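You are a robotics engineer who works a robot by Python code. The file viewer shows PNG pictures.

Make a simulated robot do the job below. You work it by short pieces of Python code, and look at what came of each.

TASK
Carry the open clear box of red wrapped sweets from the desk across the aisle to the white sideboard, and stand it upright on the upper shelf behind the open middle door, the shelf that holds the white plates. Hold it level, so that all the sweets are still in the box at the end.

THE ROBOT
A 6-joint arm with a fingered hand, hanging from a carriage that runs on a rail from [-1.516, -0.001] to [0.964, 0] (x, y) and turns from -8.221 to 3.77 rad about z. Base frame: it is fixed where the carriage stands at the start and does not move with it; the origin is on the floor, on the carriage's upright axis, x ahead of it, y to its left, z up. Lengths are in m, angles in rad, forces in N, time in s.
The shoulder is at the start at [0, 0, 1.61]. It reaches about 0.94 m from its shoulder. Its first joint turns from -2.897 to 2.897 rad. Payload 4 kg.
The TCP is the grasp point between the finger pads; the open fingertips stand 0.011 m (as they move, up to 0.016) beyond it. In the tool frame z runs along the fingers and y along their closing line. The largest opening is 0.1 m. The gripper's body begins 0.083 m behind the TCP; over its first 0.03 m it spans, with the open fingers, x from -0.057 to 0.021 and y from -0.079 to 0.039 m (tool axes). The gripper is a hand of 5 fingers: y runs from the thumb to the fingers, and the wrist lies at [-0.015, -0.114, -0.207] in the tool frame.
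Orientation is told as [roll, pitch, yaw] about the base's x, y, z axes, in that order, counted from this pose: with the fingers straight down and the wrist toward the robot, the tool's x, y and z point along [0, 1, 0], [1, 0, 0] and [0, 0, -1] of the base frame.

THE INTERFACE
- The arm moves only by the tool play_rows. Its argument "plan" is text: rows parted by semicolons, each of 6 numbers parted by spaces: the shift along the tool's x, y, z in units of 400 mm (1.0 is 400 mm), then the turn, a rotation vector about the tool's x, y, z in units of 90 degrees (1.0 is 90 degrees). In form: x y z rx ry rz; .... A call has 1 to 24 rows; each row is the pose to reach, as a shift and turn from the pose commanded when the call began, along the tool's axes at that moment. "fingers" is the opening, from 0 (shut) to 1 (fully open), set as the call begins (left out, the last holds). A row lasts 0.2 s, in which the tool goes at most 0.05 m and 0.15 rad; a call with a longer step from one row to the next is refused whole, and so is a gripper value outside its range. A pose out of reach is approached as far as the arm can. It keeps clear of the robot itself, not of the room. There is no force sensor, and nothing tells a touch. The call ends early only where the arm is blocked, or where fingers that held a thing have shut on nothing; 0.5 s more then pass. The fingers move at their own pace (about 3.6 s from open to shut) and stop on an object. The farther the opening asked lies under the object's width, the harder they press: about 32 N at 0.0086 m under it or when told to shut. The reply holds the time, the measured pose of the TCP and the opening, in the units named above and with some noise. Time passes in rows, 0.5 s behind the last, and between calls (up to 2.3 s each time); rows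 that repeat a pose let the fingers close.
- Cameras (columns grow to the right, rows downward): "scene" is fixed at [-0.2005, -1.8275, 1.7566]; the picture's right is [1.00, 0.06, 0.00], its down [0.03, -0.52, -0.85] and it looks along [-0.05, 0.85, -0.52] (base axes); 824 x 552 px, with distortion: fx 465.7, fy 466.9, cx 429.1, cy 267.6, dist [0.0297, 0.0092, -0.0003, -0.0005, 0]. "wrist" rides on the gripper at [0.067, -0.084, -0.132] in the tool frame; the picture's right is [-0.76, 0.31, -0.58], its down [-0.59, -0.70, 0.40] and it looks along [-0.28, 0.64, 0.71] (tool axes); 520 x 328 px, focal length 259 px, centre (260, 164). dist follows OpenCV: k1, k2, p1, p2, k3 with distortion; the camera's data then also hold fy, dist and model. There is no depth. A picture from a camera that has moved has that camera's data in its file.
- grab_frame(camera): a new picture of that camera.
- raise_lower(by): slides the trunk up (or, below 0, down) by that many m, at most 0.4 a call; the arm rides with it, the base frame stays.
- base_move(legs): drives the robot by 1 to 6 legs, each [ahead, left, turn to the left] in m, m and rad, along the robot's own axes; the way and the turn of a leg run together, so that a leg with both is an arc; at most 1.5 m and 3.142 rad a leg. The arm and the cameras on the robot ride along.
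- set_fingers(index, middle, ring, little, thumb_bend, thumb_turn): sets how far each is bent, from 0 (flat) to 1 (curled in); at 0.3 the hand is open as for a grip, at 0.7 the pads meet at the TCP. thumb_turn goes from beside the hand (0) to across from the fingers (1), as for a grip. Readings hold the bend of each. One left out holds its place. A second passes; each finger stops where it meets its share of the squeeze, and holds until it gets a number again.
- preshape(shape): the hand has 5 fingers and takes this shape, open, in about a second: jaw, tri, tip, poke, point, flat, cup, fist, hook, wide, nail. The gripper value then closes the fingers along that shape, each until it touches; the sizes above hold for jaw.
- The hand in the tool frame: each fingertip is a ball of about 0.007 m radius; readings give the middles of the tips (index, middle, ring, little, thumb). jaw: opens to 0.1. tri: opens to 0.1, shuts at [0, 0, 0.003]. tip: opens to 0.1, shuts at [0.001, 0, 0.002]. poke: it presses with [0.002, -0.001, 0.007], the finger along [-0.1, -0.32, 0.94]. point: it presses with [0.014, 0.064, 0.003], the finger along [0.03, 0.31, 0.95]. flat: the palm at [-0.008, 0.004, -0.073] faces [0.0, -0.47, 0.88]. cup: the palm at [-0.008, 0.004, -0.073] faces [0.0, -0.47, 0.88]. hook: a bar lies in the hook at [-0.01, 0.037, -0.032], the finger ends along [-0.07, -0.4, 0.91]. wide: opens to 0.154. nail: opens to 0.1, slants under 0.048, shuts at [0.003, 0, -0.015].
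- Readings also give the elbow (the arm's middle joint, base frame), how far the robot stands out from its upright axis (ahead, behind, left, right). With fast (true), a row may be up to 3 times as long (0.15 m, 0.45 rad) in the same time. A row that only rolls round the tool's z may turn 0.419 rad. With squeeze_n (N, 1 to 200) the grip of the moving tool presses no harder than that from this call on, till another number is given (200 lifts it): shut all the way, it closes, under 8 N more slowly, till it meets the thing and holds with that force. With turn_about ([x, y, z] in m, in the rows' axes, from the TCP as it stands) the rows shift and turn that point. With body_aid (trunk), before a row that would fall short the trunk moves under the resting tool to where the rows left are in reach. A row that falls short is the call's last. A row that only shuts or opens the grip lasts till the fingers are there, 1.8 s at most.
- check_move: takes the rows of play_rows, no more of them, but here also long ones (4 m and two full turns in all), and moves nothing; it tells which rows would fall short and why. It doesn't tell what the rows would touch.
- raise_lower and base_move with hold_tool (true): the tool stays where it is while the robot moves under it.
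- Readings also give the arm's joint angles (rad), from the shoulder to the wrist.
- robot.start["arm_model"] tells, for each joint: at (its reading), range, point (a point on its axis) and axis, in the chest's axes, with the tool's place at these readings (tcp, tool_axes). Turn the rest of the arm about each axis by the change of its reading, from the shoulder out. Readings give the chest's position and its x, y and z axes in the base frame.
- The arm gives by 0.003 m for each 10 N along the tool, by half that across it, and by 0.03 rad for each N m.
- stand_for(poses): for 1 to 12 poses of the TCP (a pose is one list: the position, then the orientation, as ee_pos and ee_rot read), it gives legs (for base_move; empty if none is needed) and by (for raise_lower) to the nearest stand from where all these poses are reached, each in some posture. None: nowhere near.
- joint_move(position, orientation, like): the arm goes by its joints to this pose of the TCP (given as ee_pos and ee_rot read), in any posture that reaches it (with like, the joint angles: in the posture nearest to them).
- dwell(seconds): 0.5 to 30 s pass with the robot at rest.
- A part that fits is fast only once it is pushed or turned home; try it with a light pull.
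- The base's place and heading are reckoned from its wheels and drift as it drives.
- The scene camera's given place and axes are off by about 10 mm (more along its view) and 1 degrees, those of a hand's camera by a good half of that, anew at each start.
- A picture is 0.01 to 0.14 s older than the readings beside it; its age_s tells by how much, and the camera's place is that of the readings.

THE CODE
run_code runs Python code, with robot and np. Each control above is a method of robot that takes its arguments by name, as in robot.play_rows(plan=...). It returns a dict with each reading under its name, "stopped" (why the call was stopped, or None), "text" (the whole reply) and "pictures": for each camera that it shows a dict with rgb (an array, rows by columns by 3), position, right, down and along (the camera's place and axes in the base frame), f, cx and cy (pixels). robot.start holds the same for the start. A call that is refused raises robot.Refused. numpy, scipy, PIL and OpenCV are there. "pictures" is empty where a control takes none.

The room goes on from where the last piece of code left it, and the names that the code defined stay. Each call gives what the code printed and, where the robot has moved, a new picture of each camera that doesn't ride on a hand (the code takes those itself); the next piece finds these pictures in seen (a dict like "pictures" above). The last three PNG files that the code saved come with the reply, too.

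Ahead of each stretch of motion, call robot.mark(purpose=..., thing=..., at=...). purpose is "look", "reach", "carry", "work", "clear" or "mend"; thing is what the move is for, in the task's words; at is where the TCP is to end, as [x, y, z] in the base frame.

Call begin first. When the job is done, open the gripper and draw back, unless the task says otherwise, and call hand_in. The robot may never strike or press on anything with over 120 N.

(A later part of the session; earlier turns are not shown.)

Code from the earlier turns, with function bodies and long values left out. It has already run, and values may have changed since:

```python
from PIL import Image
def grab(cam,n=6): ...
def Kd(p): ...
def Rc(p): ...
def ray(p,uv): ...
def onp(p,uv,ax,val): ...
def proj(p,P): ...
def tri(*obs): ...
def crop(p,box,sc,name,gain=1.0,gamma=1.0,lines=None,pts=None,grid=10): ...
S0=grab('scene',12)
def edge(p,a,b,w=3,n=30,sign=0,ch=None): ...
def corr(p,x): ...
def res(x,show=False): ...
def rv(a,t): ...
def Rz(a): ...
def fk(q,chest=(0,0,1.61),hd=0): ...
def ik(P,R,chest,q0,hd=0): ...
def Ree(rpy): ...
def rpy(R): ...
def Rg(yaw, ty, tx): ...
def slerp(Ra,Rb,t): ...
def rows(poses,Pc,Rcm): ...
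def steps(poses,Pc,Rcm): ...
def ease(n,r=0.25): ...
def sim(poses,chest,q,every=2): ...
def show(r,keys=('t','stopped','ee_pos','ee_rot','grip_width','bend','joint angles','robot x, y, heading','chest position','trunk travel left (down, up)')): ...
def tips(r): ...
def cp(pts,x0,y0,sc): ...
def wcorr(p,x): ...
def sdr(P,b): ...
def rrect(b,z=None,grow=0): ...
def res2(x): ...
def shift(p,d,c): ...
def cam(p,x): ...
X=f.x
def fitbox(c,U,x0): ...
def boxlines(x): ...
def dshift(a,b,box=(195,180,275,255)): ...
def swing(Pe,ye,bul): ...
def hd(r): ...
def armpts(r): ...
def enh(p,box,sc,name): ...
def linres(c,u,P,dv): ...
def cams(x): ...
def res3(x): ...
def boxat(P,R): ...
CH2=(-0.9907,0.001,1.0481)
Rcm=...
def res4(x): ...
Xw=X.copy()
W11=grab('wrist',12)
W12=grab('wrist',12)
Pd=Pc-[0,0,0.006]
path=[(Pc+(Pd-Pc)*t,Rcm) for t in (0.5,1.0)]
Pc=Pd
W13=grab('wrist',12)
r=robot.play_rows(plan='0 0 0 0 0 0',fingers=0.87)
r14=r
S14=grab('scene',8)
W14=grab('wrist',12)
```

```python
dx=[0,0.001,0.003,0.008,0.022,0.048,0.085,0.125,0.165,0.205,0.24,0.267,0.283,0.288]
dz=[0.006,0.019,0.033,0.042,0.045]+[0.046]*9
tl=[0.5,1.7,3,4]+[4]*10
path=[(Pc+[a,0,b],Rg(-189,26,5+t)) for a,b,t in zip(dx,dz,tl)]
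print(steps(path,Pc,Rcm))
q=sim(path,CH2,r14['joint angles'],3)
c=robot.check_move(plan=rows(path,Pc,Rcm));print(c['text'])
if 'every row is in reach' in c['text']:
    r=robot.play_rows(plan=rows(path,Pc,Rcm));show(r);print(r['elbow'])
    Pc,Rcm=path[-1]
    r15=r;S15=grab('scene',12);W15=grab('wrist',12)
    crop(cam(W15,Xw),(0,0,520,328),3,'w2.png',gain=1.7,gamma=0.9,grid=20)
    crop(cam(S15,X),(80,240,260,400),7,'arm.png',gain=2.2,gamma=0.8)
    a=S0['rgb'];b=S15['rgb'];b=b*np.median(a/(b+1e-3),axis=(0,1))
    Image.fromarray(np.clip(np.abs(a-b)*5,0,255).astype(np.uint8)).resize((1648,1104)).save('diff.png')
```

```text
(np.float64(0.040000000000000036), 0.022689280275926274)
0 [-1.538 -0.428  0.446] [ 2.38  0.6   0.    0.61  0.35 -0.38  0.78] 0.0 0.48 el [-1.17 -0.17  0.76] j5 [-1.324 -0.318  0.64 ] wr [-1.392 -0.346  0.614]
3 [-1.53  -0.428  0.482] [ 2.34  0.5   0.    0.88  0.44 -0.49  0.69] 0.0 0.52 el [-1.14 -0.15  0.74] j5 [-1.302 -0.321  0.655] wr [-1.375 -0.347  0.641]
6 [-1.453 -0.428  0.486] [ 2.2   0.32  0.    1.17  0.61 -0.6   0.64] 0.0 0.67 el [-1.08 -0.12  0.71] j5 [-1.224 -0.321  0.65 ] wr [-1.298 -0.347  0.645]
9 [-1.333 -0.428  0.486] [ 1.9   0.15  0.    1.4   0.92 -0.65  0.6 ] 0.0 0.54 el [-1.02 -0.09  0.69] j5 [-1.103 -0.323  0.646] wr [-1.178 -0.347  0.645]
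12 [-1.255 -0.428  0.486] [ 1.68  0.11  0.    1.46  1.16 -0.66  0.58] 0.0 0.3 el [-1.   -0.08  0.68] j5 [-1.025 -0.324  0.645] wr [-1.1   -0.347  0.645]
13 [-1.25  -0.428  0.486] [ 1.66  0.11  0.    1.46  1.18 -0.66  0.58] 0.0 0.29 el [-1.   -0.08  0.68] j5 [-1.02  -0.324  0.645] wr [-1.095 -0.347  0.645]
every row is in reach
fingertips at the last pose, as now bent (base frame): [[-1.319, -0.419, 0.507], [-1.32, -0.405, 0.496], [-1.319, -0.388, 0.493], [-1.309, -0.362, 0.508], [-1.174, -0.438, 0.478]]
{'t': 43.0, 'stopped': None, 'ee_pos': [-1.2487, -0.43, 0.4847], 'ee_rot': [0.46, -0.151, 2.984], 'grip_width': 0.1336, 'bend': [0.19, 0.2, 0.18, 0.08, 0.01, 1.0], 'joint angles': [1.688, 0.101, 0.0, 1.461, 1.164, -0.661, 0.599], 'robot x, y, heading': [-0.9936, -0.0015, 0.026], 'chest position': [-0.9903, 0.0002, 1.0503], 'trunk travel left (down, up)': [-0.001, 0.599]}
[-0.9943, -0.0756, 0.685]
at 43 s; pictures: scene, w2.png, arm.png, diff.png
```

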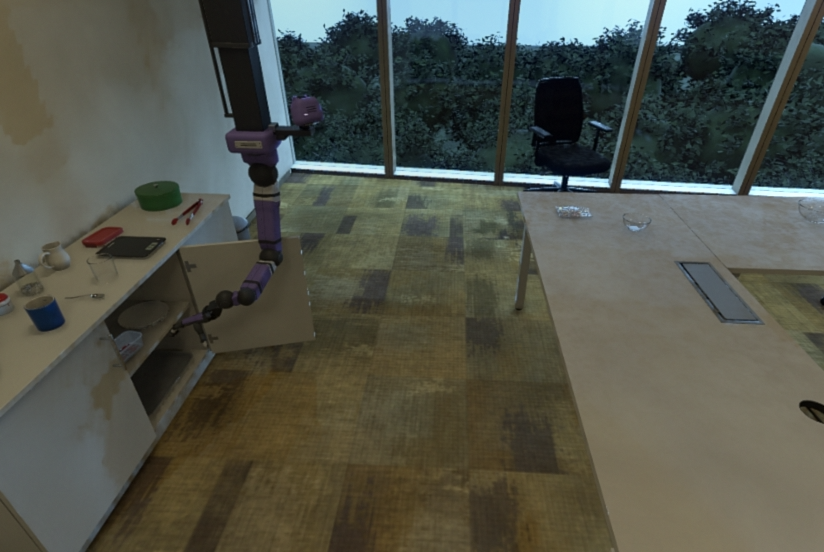

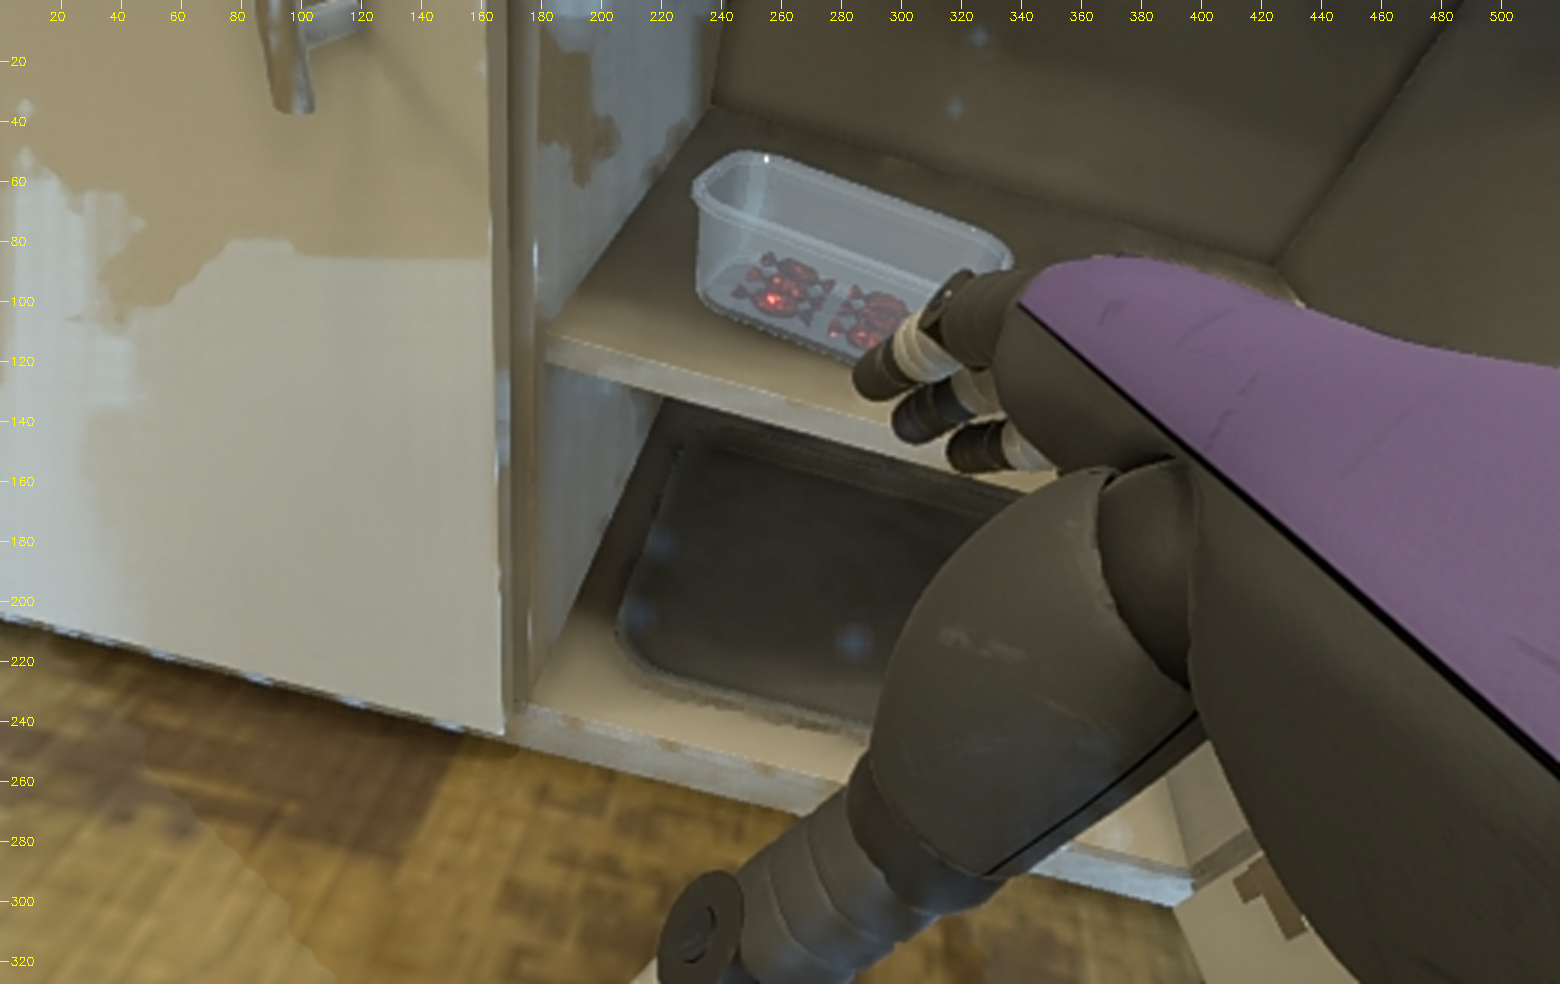

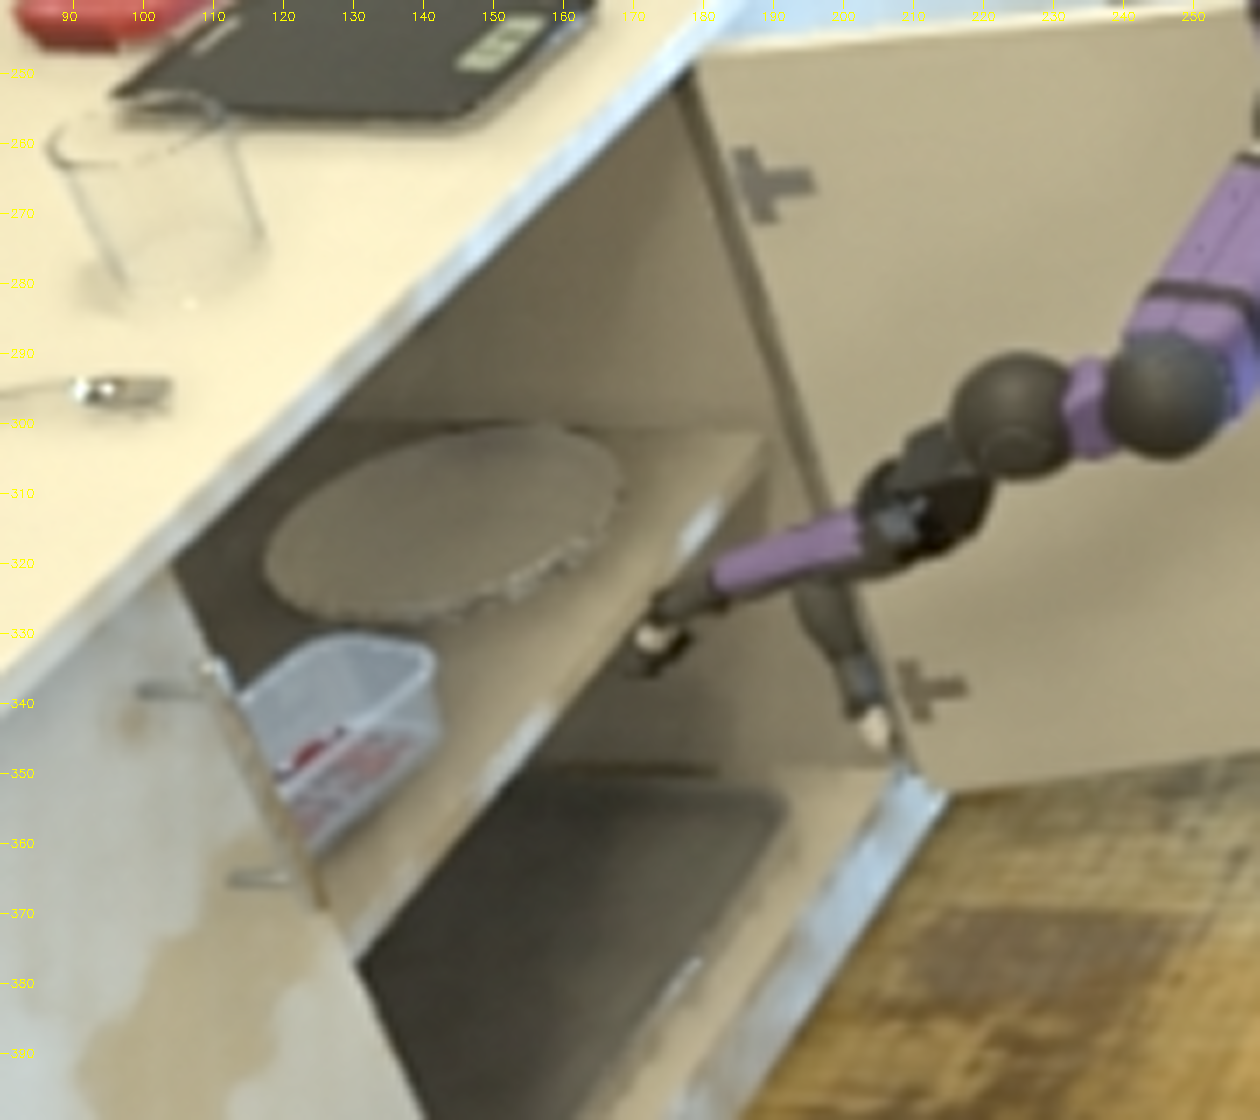

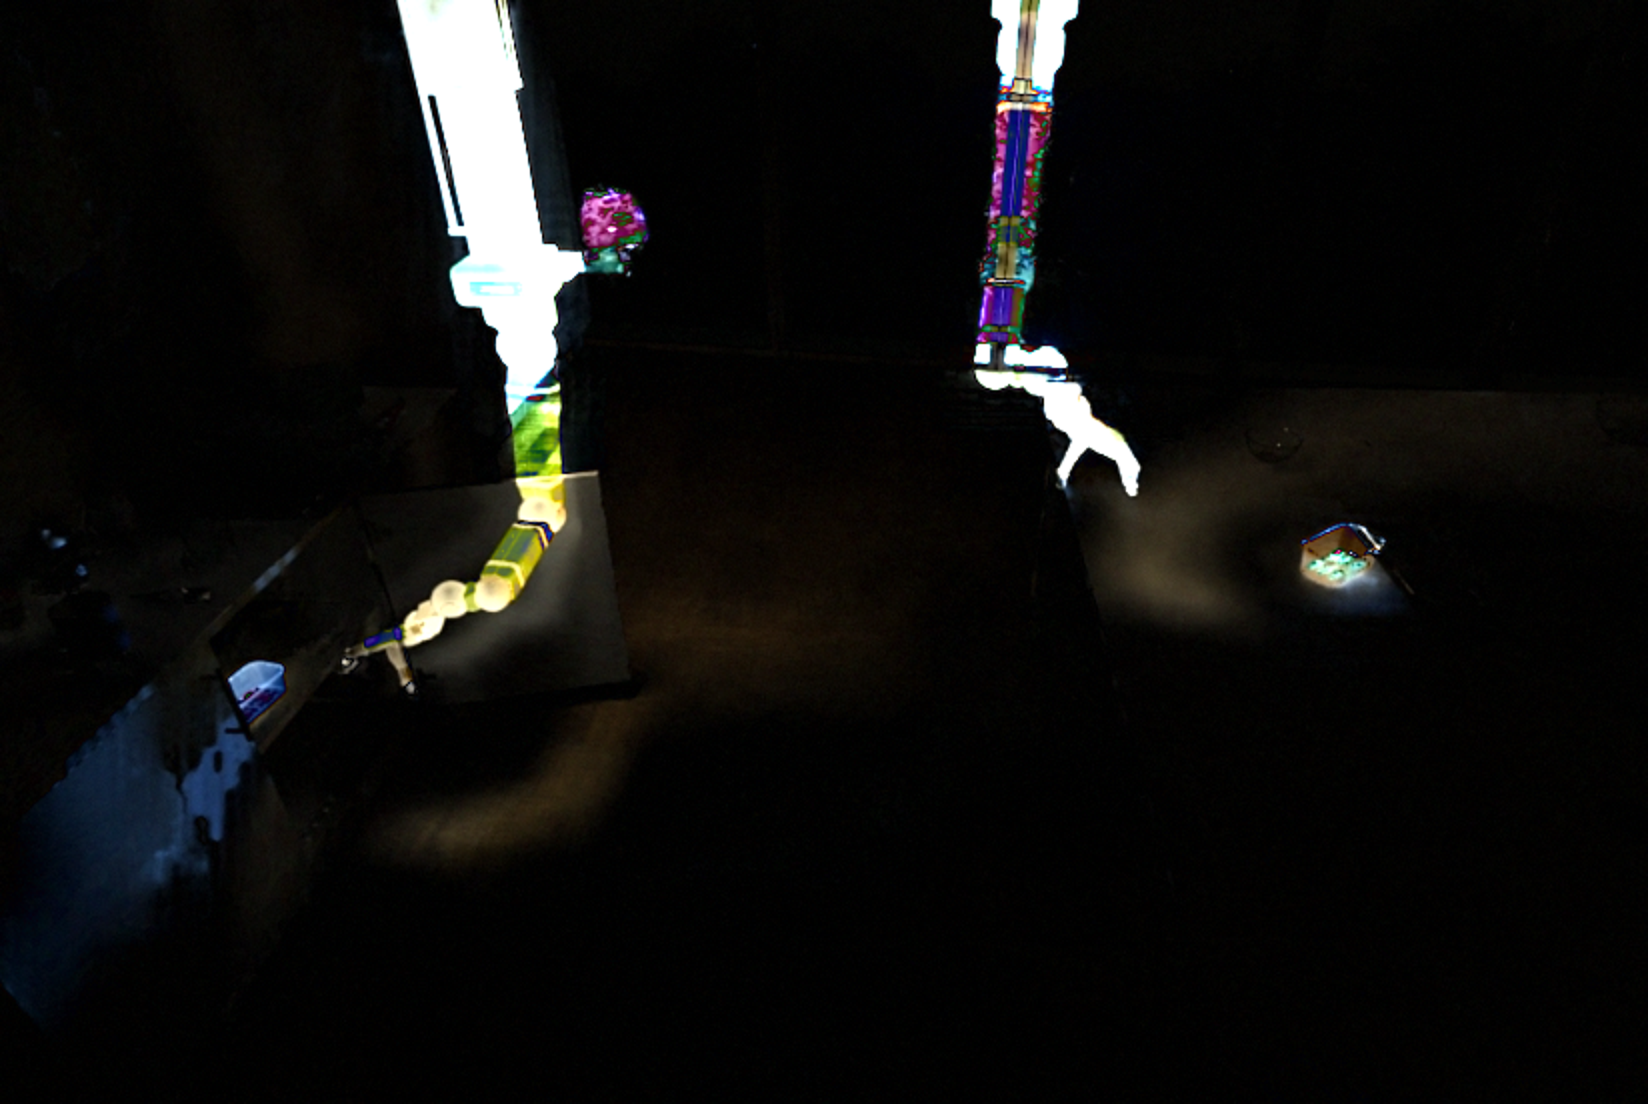

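Request:
hand_in()

```text
Handed in.
```

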